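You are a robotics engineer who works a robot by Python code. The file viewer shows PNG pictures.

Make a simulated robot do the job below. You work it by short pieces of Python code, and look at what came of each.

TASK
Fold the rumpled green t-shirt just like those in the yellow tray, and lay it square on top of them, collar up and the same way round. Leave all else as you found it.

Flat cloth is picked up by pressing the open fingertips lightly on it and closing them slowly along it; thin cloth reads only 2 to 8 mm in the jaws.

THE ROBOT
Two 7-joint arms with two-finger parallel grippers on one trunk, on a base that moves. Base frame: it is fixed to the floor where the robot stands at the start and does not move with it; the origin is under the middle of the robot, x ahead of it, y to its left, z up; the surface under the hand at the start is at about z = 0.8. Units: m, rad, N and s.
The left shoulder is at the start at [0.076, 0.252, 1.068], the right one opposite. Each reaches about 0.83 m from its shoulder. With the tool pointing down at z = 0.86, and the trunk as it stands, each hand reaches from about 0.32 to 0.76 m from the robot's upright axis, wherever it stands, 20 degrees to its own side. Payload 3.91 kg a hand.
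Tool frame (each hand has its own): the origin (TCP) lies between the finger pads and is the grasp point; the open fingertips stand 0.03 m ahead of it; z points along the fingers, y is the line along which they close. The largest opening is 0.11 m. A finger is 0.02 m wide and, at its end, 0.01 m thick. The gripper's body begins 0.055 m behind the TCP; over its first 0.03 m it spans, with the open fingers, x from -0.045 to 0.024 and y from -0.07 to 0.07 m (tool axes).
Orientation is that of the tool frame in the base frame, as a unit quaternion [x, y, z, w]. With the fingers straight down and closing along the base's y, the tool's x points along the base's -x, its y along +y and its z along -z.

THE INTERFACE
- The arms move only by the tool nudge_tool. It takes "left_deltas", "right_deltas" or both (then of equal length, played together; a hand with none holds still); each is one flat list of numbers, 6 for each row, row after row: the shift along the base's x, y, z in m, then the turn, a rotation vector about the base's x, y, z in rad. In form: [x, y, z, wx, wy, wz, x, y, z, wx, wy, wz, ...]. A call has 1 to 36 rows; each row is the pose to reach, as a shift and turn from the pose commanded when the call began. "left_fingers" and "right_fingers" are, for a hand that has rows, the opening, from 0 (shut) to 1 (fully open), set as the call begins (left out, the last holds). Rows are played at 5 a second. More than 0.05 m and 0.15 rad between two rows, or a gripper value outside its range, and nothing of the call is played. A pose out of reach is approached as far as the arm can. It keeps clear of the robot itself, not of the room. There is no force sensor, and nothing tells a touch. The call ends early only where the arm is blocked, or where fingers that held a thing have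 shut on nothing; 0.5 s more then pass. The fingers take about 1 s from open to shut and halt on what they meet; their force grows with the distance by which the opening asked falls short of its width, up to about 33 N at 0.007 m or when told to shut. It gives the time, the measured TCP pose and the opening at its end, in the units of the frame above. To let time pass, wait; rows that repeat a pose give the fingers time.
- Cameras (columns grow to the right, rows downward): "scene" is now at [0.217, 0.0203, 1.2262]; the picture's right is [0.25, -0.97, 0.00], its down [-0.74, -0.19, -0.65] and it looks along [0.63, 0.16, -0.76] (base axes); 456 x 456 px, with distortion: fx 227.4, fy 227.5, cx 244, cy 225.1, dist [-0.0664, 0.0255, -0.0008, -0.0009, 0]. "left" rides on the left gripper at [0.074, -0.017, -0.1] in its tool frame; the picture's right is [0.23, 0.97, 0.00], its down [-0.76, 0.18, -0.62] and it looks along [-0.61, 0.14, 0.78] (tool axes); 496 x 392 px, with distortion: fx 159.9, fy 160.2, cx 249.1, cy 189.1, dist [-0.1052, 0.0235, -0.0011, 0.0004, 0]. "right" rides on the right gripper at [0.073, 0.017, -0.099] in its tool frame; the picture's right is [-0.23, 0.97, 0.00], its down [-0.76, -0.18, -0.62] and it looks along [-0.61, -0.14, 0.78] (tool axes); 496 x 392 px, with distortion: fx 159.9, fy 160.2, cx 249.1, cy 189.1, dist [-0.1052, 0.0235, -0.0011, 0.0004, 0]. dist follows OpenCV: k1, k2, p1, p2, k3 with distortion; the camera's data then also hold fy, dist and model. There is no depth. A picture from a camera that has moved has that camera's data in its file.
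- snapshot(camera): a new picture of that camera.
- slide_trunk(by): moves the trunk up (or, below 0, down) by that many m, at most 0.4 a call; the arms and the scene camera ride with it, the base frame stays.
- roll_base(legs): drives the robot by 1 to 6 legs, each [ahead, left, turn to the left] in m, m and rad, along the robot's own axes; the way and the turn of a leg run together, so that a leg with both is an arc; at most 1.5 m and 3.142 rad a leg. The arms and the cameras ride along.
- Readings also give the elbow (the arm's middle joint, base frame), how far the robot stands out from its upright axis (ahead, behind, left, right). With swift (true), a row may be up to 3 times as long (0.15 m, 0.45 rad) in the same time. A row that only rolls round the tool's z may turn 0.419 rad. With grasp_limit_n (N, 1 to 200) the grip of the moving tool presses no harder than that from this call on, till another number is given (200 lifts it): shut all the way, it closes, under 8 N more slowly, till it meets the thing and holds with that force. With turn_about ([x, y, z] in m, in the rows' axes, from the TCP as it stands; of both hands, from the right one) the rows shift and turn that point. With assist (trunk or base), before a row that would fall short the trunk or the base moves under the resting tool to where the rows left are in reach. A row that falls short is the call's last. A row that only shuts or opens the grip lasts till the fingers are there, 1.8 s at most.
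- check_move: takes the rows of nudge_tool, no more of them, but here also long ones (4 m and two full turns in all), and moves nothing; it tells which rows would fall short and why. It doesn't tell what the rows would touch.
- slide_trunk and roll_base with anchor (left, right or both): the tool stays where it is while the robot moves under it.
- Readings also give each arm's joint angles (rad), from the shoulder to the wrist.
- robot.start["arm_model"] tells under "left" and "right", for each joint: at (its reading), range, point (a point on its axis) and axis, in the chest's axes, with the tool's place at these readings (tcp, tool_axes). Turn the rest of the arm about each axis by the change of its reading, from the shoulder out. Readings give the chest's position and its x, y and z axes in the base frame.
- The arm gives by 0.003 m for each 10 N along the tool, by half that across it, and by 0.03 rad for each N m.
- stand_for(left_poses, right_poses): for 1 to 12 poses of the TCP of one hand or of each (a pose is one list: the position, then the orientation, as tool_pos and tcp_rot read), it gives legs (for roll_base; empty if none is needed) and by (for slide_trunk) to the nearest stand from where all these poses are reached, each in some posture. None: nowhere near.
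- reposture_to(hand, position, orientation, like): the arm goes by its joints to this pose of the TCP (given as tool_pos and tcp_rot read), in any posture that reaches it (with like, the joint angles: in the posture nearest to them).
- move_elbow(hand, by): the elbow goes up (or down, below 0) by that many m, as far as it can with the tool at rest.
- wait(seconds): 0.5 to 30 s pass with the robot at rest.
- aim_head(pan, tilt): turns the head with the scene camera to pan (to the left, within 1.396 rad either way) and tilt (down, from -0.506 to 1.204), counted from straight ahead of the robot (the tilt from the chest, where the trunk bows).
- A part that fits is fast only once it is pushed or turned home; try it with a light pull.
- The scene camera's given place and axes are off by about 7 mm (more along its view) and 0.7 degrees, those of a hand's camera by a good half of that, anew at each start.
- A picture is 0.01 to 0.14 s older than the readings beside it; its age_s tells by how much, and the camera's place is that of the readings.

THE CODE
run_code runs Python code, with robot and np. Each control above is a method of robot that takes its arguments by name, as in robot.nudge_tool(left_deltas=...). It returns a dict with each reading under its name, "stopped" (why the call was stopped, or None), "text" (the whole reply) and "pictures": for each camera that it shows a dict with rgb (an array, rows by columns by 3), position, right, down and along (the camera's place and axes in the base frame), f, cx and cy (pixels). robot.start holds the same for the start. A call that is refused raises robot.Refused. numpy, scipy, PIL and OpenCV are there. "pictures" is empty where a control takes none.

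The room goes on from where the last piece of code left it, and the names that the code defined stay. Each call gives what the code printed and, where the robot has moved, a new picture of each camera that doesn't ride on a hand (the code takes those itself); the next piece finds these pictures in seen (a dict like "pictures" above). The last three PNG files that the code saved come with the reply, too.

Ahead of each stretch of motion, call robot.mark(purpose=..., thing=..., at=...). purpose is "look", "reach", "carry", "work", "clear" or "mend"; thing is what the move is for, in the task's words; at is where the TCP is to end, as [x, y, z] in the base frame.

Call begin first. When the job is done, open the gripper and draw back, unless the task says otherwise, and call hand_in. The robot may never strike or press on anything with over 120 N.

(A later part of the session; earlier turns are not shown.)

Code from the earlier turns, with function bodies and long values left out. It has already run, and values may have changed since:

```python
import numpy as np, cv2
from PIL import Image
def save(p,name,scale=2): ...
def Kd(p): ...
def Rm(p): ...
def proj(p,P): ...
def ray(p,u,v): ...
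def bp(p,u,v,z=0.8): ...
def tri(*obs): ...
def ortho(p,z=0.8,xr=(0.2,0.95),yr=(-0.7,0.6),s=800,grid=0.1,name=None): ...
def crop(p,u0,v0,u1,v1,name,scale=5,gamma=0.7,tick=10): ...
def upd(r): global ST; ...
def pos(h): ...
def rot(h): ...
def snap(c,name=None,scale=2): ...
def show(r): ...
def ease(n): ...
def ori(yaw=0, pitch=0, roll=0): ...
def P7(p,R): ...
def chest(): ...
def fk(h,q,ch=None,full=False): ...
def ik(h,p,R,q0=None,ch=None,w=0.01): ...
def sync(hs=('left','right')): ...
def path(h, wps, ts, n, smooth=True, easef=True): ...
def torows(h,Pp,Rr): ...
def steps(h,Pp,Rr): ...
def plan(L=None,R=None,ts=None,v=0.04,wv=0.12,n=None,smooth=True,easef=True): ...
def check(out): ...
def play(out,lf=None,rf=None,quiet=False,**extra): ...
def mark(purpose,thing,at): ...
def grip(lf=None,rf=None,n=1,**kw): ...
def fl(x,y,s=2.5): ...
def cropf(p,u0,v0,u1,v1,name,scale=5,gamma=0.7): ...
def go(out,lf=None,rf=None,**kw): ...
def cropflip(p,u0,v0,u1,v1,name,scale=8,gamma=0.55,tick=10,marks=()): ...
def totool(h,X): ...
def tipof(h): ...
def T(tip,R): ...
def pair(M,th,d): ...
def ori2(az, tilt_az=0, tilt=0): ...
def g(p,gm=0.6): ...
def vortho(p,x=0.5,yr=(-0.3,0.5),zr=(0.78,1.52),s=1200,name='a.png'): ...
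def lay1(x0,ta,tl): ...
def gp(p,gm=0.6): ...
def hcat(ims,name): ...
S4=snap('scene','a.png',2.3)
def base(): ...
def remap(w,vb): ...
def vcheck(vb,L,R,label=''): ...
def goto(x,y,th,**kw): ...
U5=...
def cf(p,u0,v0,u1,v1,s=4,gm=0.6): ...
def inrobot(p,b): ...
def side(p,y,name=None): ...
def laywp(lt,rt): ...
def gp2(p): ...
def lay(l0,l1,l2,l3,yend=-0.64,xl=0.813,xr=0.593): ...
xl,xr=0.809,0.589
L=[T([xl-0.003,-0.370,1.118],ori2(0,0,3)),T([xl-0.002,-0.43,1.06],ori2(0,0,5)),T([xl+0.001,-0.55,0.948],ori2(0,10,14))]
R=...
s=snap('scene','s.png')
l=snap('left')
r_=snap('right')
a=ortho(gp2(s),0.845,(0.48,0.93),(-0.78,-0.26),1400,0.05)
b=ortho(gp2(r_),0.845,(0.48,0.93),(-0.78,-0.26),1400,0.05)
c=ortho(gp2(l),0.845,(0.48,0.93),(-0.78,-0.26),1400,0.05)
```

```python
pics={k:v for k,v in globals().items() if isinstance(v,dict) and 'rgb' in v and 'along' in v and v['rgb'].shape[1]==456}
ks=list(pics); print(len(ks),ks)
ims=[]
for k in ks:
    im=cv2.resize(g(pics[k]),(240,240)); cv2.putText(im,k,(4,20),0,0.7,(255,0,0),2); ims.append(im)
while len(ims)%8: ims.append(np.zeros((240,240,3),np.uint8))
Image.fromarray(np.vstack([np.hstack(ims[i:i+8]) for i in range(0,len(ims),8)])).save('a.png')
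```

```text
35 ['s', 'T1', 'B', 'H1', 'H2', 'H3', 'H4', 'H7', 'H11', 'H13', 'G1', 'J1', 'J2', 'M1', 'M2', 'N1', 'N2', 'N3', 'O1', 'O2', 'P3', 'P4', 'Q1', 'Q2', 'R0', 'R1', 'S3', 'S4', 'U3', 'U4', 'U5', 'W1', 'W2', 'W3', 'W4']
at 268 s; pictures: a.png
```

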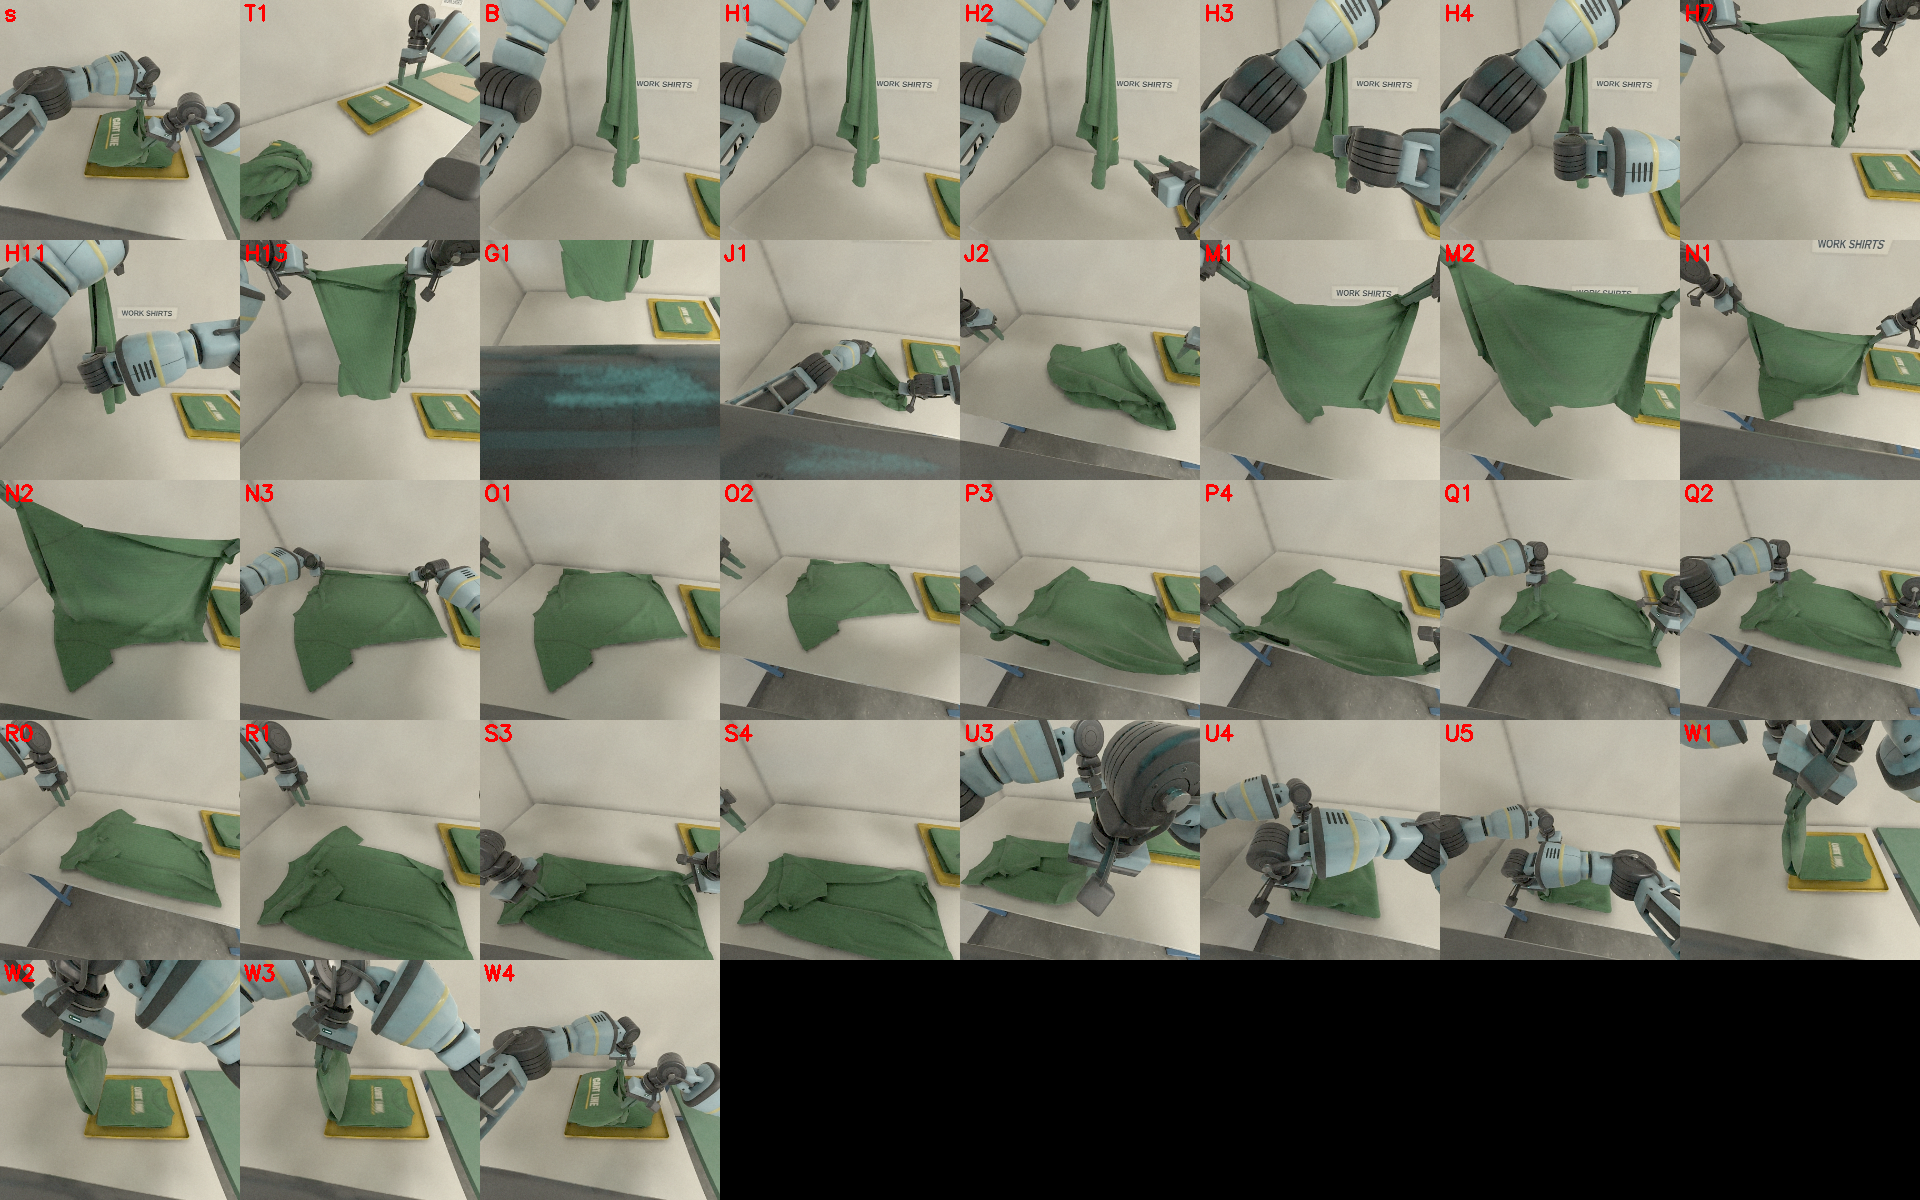

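```python
def sub(p,k):
    im=cv2.resize(g(p)[40:250,130:370],(480,420),interpolation=cv2.INTER_CUBIC); cv2.putText(im,k,(4,20),0,0.7,(255,0,0),2); return im
G_=globals()
Image.fromarray(np.vstack([np.hstack([sub(G_[k+'l'],k) for k in ('U4','U5','U6','U7')]),np.hstack([sub(G_[k+'r'],k) for k in ('U4','U5','U6','U7')]),np.hstack([sub(G_[k],k) for k in ('U8l','V1l','U8r','V1r')])])).save('a.png')
a=ortho(gp2(S4),0.81,(0.22,0.66),(-0.35,0.47),1400,0.05); b=ortho(gp2(U5),0.81,(0.22,0.66),(-0.35,0.47),1400,0.05)
Image.fromarray(np.vstack([a,b])).save('b.png')
```

```text
at 268 s; pictures: a.png, b.png
```

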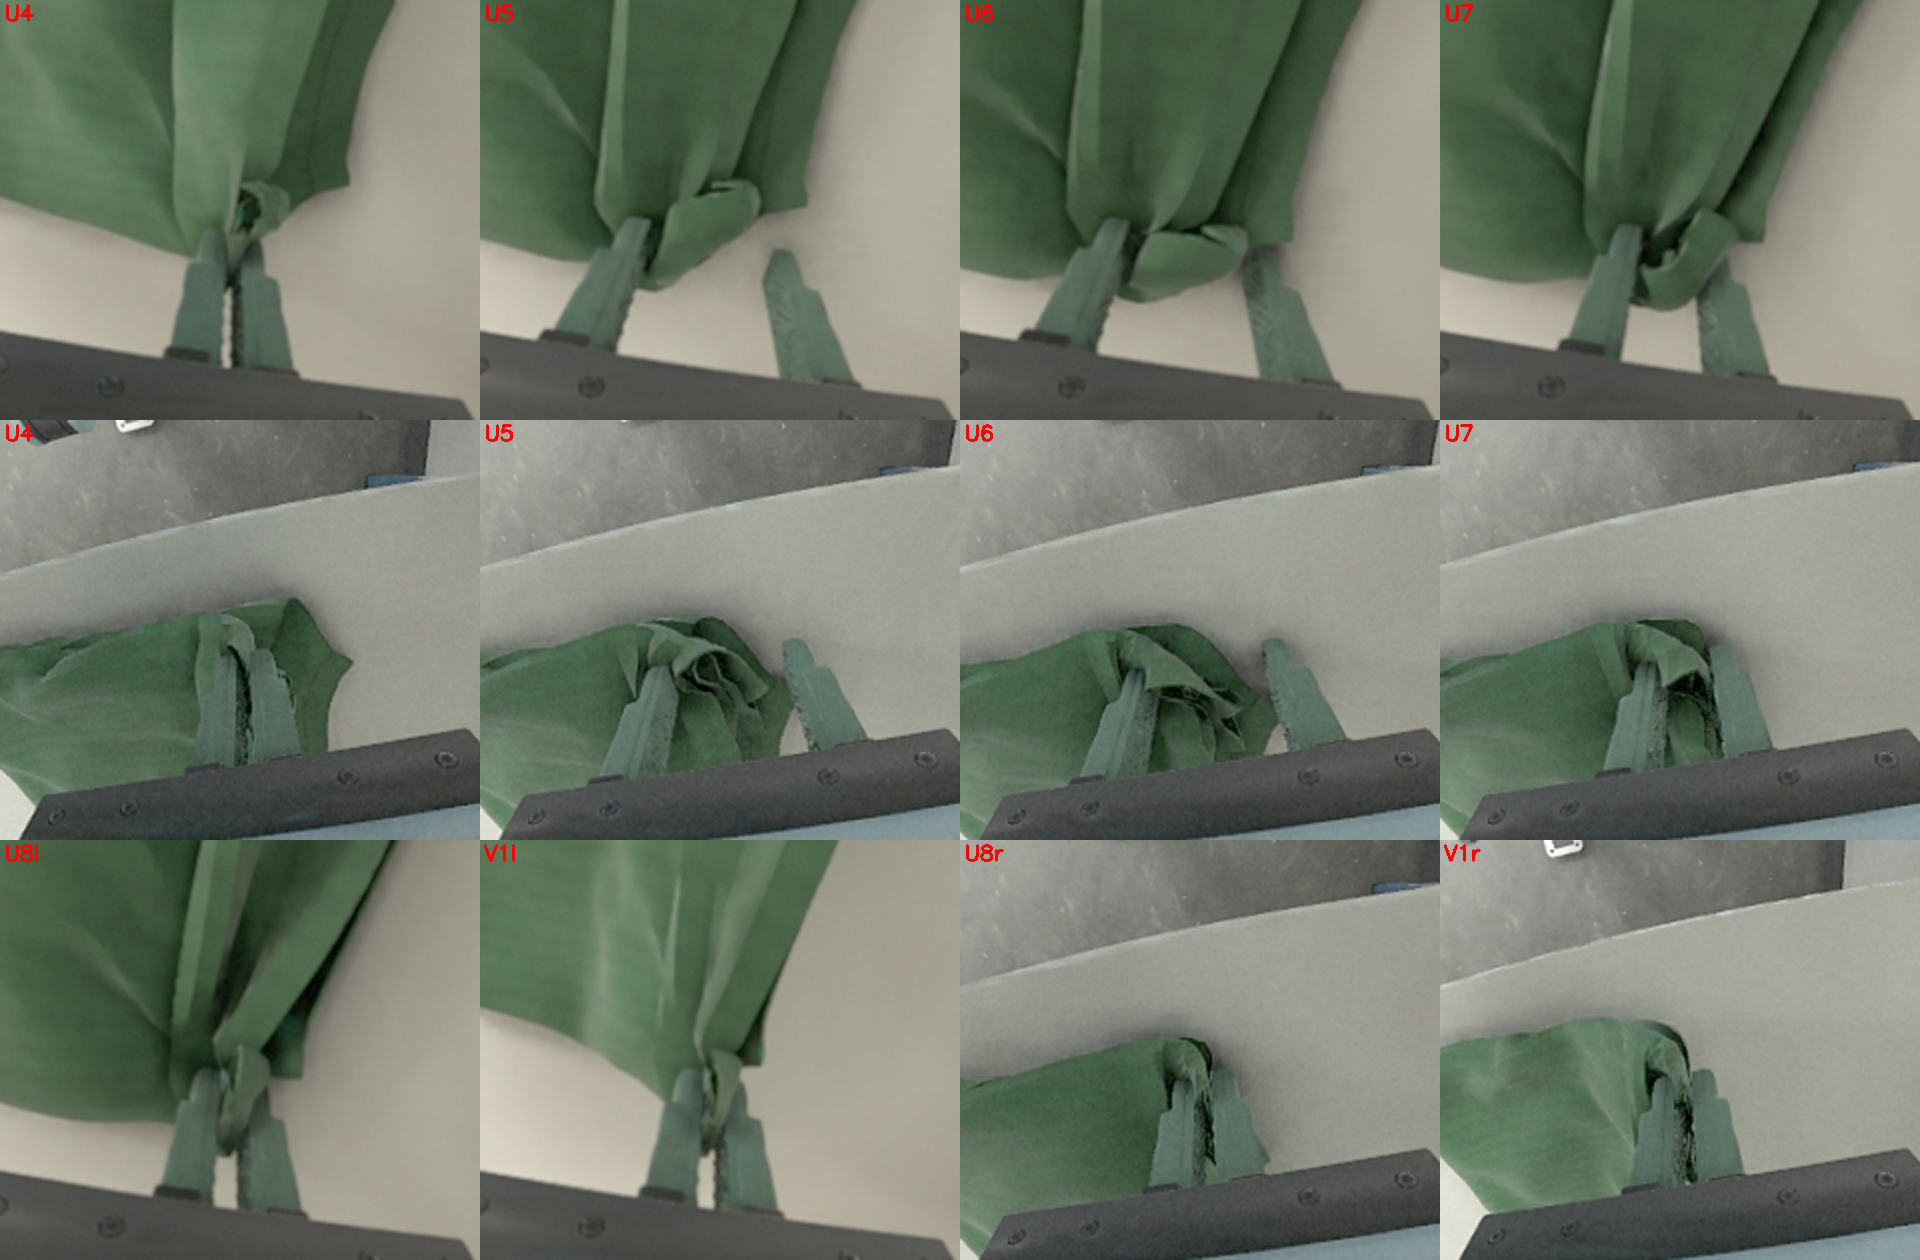

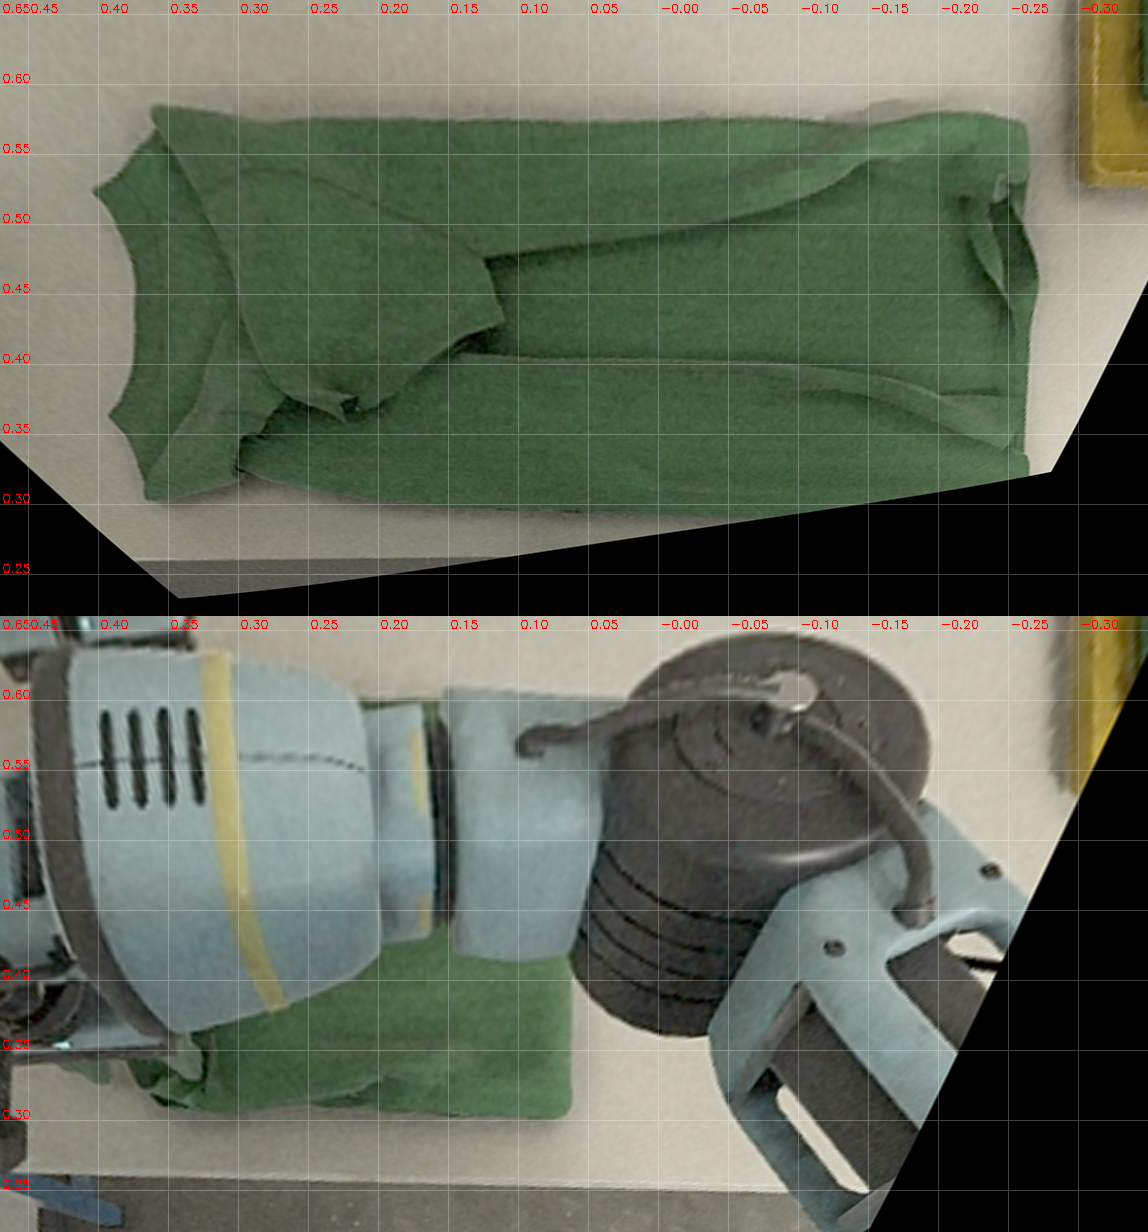

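```python
xl,xr=0.801,0.581
L=[T([xl+0.004,-0.44,1.06],ori2(0,0,5)),T([xl,-0.355,1.135],ori2(0,0,3)),T([xl,-0.320,1.128],ori2(0,0,3))]
R=[T([xr+0.004,-0.44,1.06],ori2(0,90,28)),T([xr,-0.355,1.135],ori2(0,90,25)),T([xr,-0.320,1.128],ori2(0,90,25))]
mark('mend','green t-shirt: lay its lower half further toward the fold edge of the stack',L[-1][0])
r=go(plan(L=L,R=R,v=0.022,wv=0.08))
print(tipof('left'),tipof('right'))
s=snap('scene'); l=snap('left'); r_=snap('right'); W5,W5r,W5l=s,r_,l
a=ortho(gp2(s),0.836,(0.48,0.93),(-0.68,-0.16),1700,0.05); b=ortho(gp2(r_),0.836,(0.48,0.93),(-0.68,-0.16),1700,0.05)
Image.fromarray(np.hstack([a,b])).save('a.png')
```

```text
check: 17 rows; every row is in reach
t 271.7 stopped None
left [ 0.7994 -0.3195  1.1576] w 0.0072 z [ 0.06  0.   -1.  ] y [0. 1. 0.] q [ 2.28  0.56 -1.54  1.2   1.7  -1.8   0.8 ] elb [ 0.56 -0.13  1.26]
right [ 0.5809 -0.3324  1.1555] w 0.0062 z [-0.    0.43 -0.9 ] y [-0.    0.9   0.43] q [ 2.01 -0.21 -1.12  1.38 -1.57  1.58 -1.69] elb [ 0.52 -0.69  1.2 ]
chest [0.2055, -0.4823, 1.1798] base [0.1675, -0.4799, -0.142]
[ 0.8010788  -0.31938177  1.12764724] [ 0.58088692 -0.31963521  1.12835115]
at 273 s; pictures: scene, a.png
```

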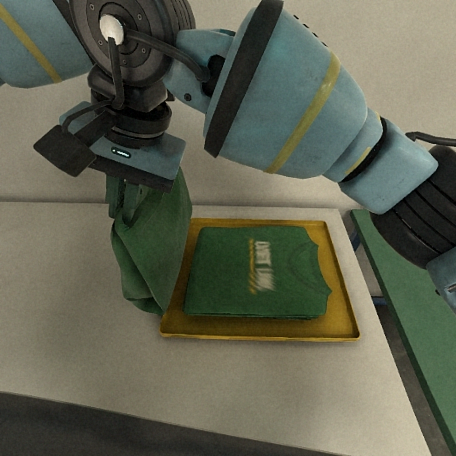

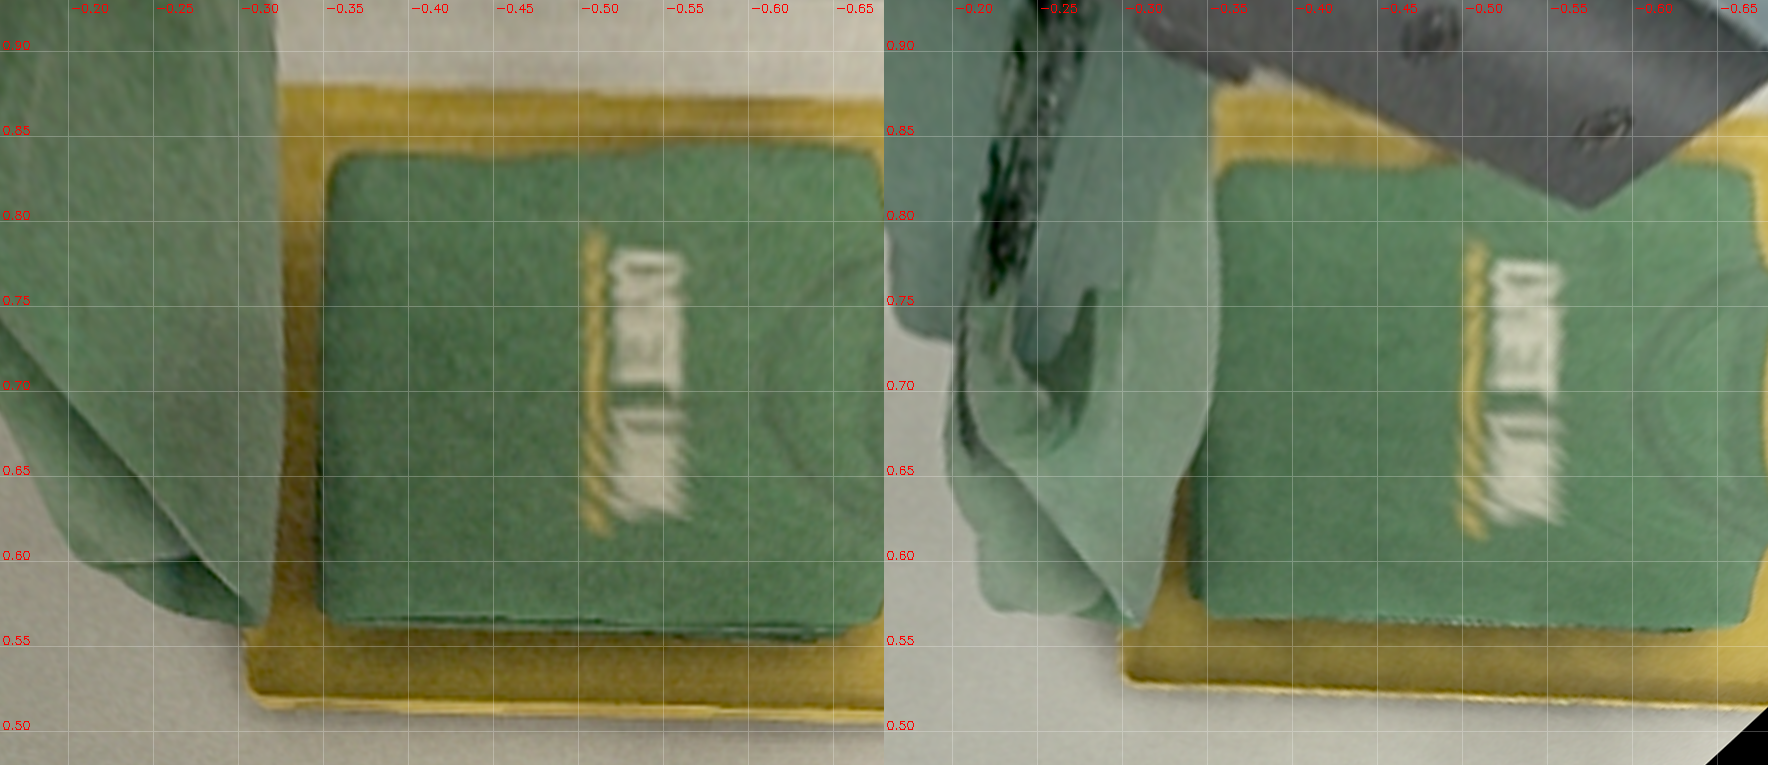

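```python
crop(s,95,160,205,325,'a.png',6,0.55)
crop(r_,170,70,310,220,'b.png',7,0.8)
crop(l,170,0,370,200,'c.png',5,0.8)
```

```text
at 273 s; pictures: a.png, b.png, c.png
```

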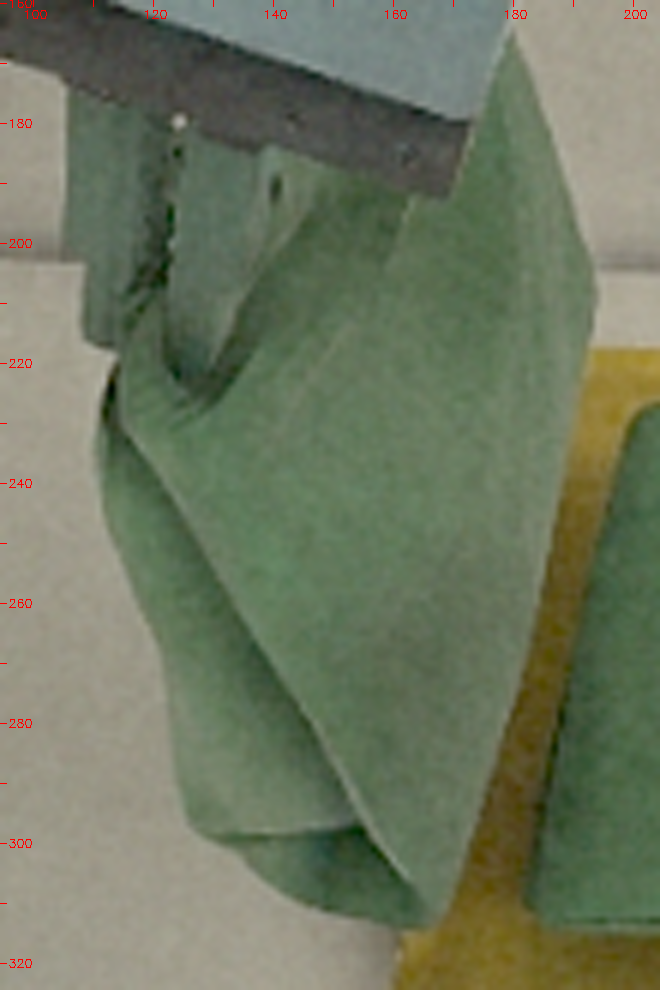

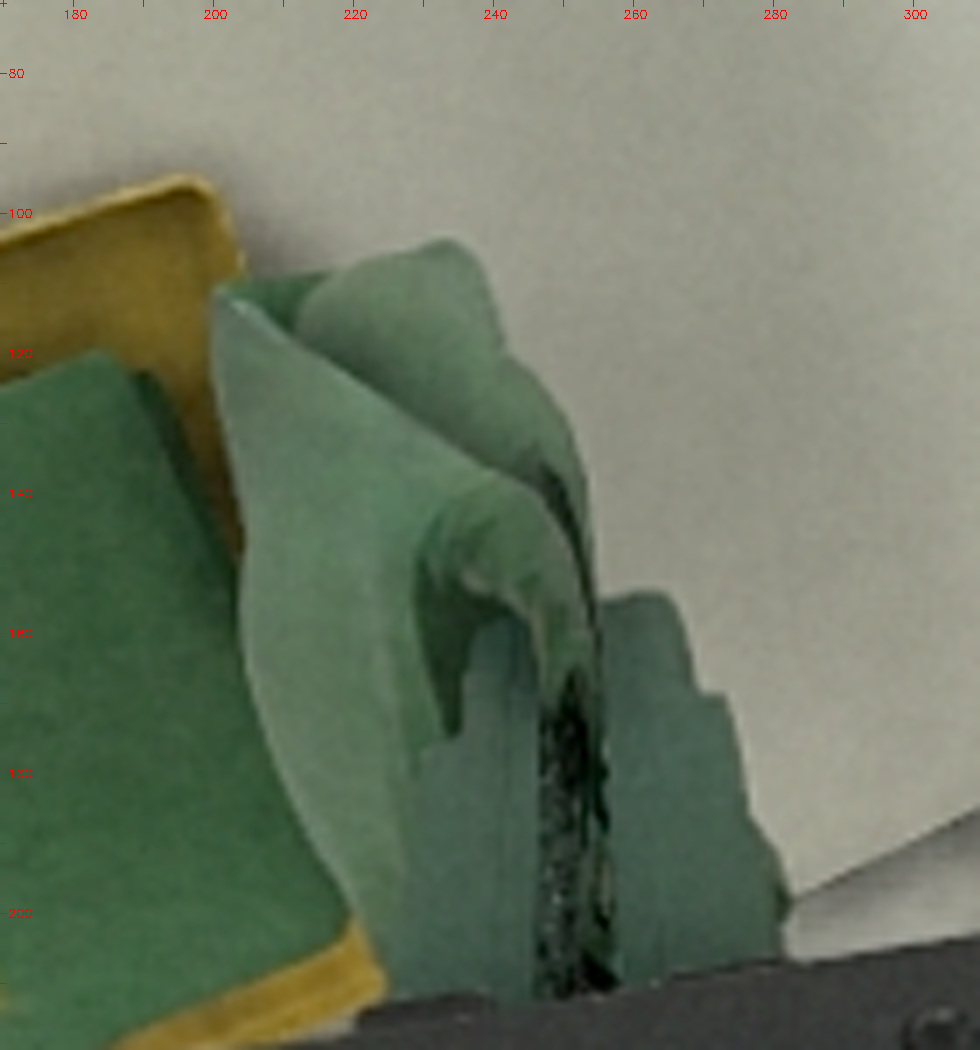

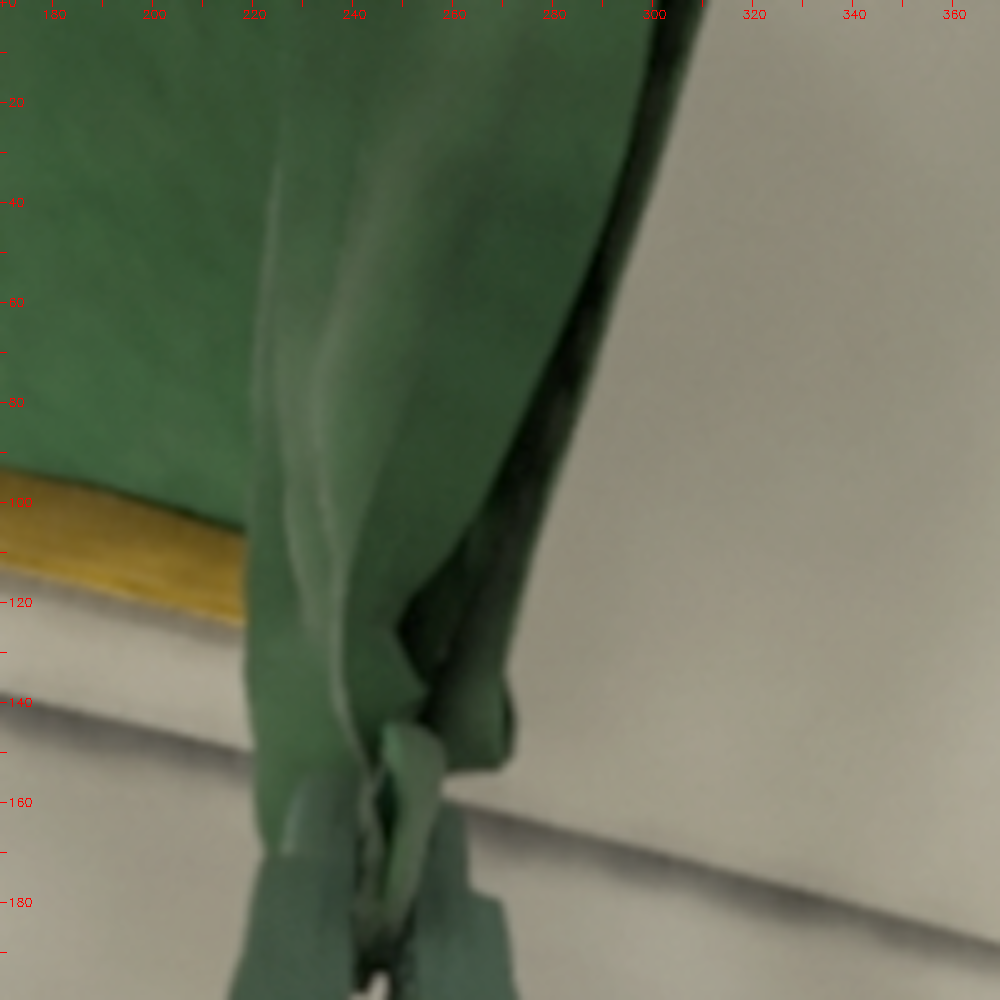

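```python
xl,xr=0.803,0.583
L=[T([xl,-0.328,1.112],ori2(0,0,3)),T([xl+0.001,-0.39,1.06],ori2(0,0,5)),T([xl+0.003,-0.505,0.955],ori2(0,20,10)),T([xl+0.005,-0.598,0.866],ori2(0,25,18))]
R=[T([xr,-0.328,1.112],ori2(0,90,25)),T([xr+0.001,-0.39,1.06],ori2(0,90,28)),T([xr+0.003,-0.505,0.955],ori2(0,90,30)),T([xr+0.005,-0.598,0.866],ori2(0,90,30))]
mark('carry','folded green t-shirt onto the stack in the yellow tray',L[-1][0])
r=go(plan(L=L,R=R,v=0.018,wv=0.08))
print(tipof('left'),tipof('right'))
s=snap('scene'); l=snap('left'); r_=snap('right'); W6,W6r,W6l=s,r_,l
Image.fromarray(np.hstack([g(l),g(r_)])).resize((1984,784),Image.BICUBIC).save('h.png')
crop(s,150,190,370,345,'b.png',6,0.6)
a=ortho(gp2(s),0.855,(0.48,0.93),(-0.78,-0.22),1600,0.05); b=ortho(gp2(r_),0.855,(0.48,0.93),(-0.78,-0.22),1600,0.05)
Image.fromarray(np.hstack([a,b])).save('a.png')
```

```text
check: 24 rows; every row is in reach
t 278.7 stopped None
left [ 0.7996 -0.602   0.8939] w 0.0073 z [ 0.28  0.13 -0.95] y [-0.02  0.99  0.13] q [ 1.86 -0.25 -1.77  0.57  1.34 -1.34  1.04] elb [ 0.55 -0.39  1.13]
right [ 0.5881 -0.6134  0.8929] w 0.0062 z [ 0.    0.5  -0.87] y [0.   0.87 0.5 ] q [ 1.4   0.66 -1.2   1.91 -1.71  1.27 -2.17] elb [ 0.4  -0.95  1.03]
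chest [0.2053, -0.4827, 1.18] base [0.1675, -0.4799, -0.142]
[ 0.8079613  -0.598215    0.86533844] [ 0.5881     -0.59849243  0.86686609]
at 279 s; pictures: scene, h.png, b.png, a.png
```

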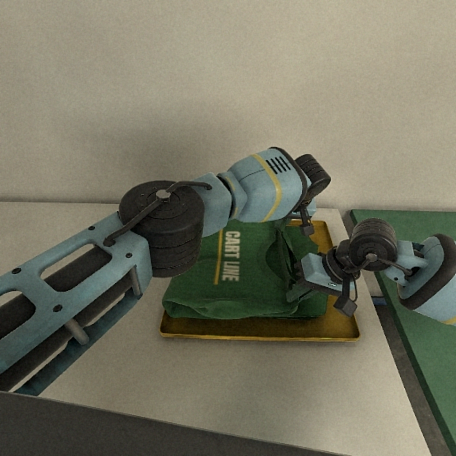

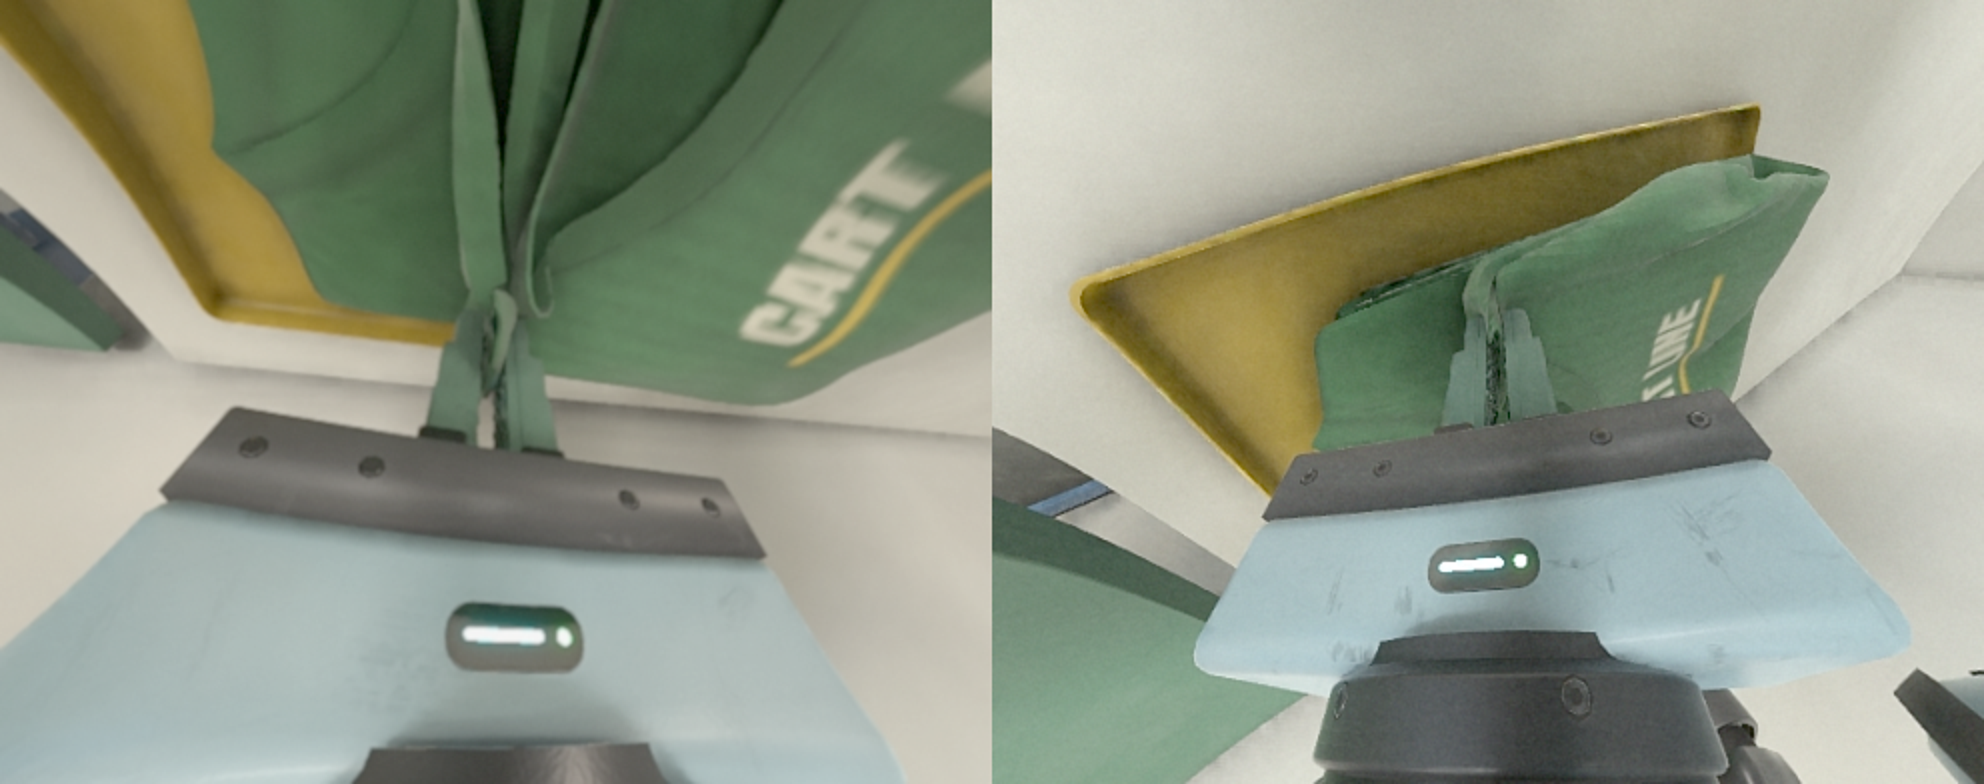

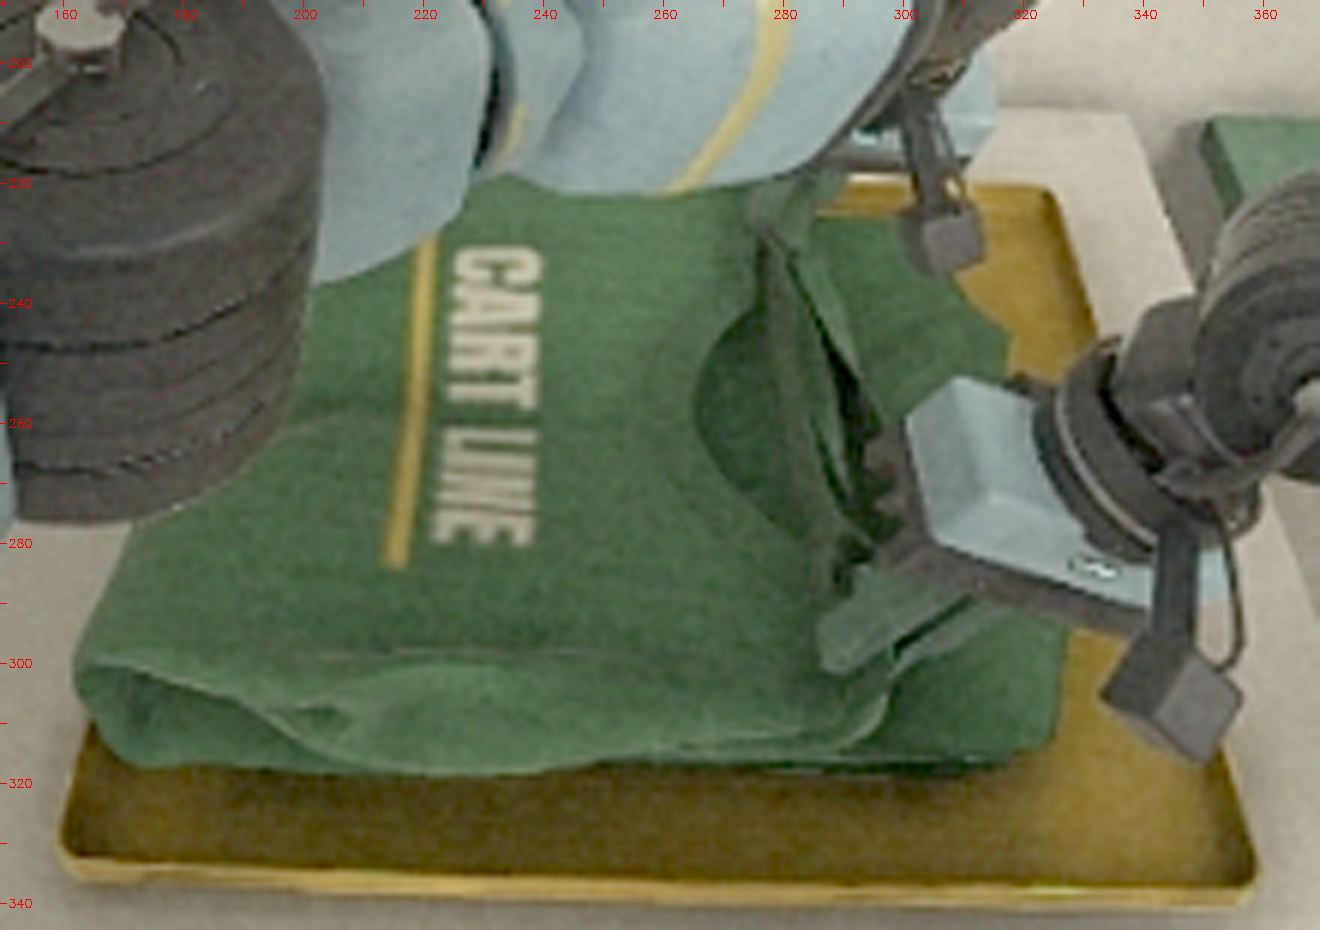

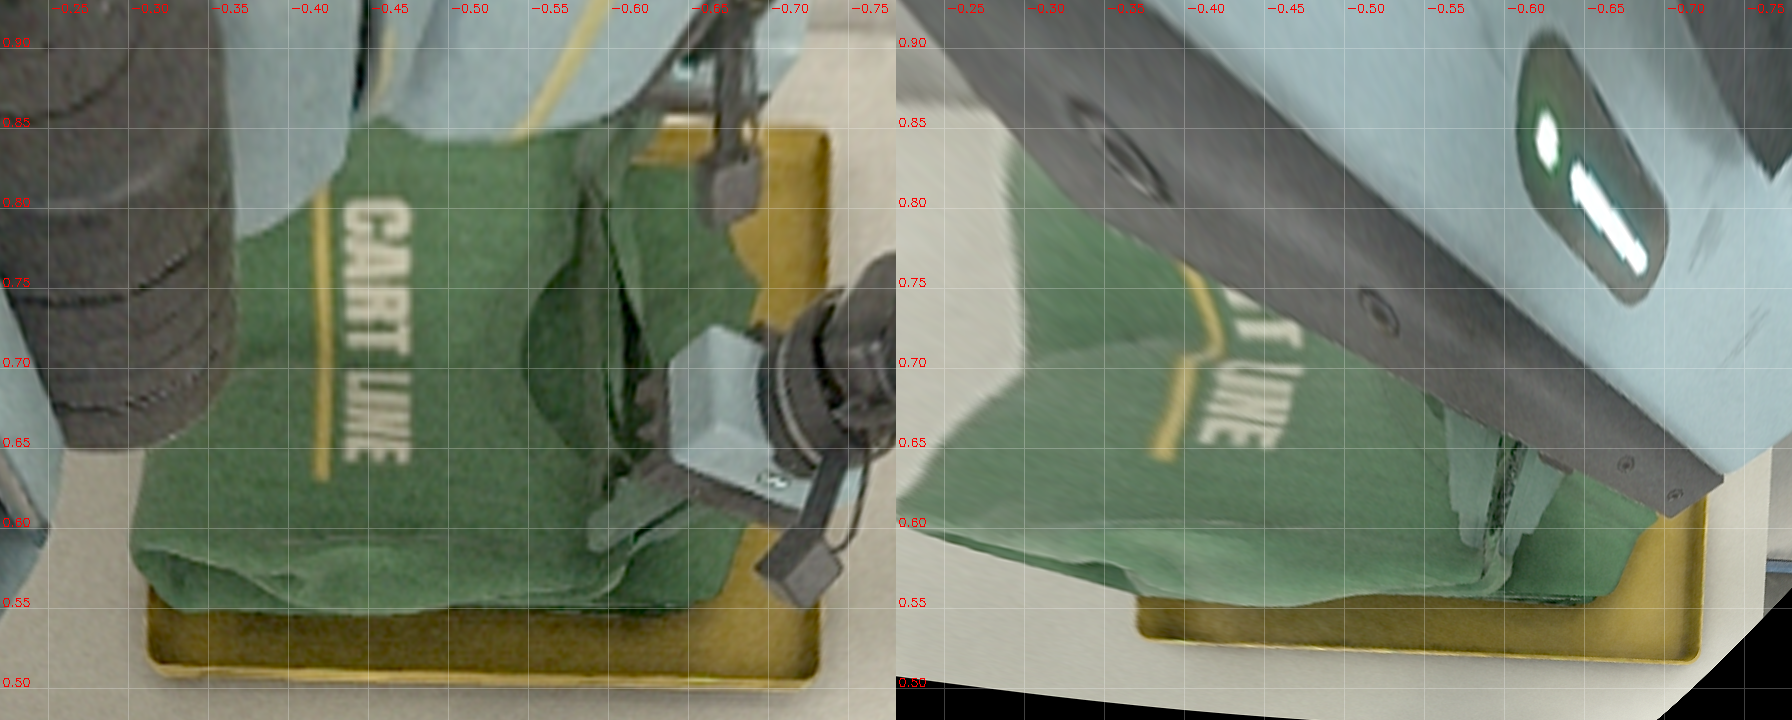

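```python
L=[T([0.808,-0.610,0.862],ori2(0,15,20)),T([0.808,-0.622,0.860],ori2(0,0,22))]
R=[T([0.588,-0.610,0.864],ori2(0,90,20)),T([0.588,-0.622,0.861],ori2(0,90,8))]
mark('work','green t-shirt: let the hem drop flat and smooth it',L[-1][0])
r=go(plan(L=L,R=R,n=5),lf=0.45,rf=0.45)
print(tipof('left'),tipof('right'))
def look(z=0.85):
    s=snap('scene'); l=snap('left'); r_=snap('right')
    Image.fromarray(np.hstack([g(l)[0:260,90:410],g(r_)[0:260,90:410]])).resize((1920,780),Image.BICUBIC).save('h.png')
    crop(s,150,190,370,345,'b.png',6,0.6)
    ims=[ortho(gp2(p),z,(0.52,0.89),(-0.76,-0.42),1900,0.05) for p in (s,l,r_)]
    Image.fromarray(np.hstack(ims)).save('a.png')
    return s,l,r_
s,l,r_=W7,W7l,W7r=look()
```

```text
check: 5 rows; every row is in reach
t 280.7 stopped None
left [ 0.7974 -0.6225  0.8876] w 0.0497 z [ 0.37  0.   -0.93] y [-0.  1.  0.] q [ 1.87 -0.18 -1.82  0.77  1.3  -1.19  1.21] elb [ 0.56 -0.37  1.13]
right [ 0.5885 -0.6271  0.8918] w 0.0493 z [ 0.    0.14 -0.99] y [0.   0.99 0.14] q [ 1.54  0.55 -1.34  1.9  -1.86  1.56 -1.99] elb [ 0.44 -0.92  1.05]
chest [0.2052, -0.4828, 1.1803] base [0.1675, -0.4799, -0.142]
[ 0.80848063 -0.62244106  0.8597214 ] [ 0.58850839 -0.6229122   0.86209373]
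at 281 s; pictures: scene, h.png, b.png, a.png
```

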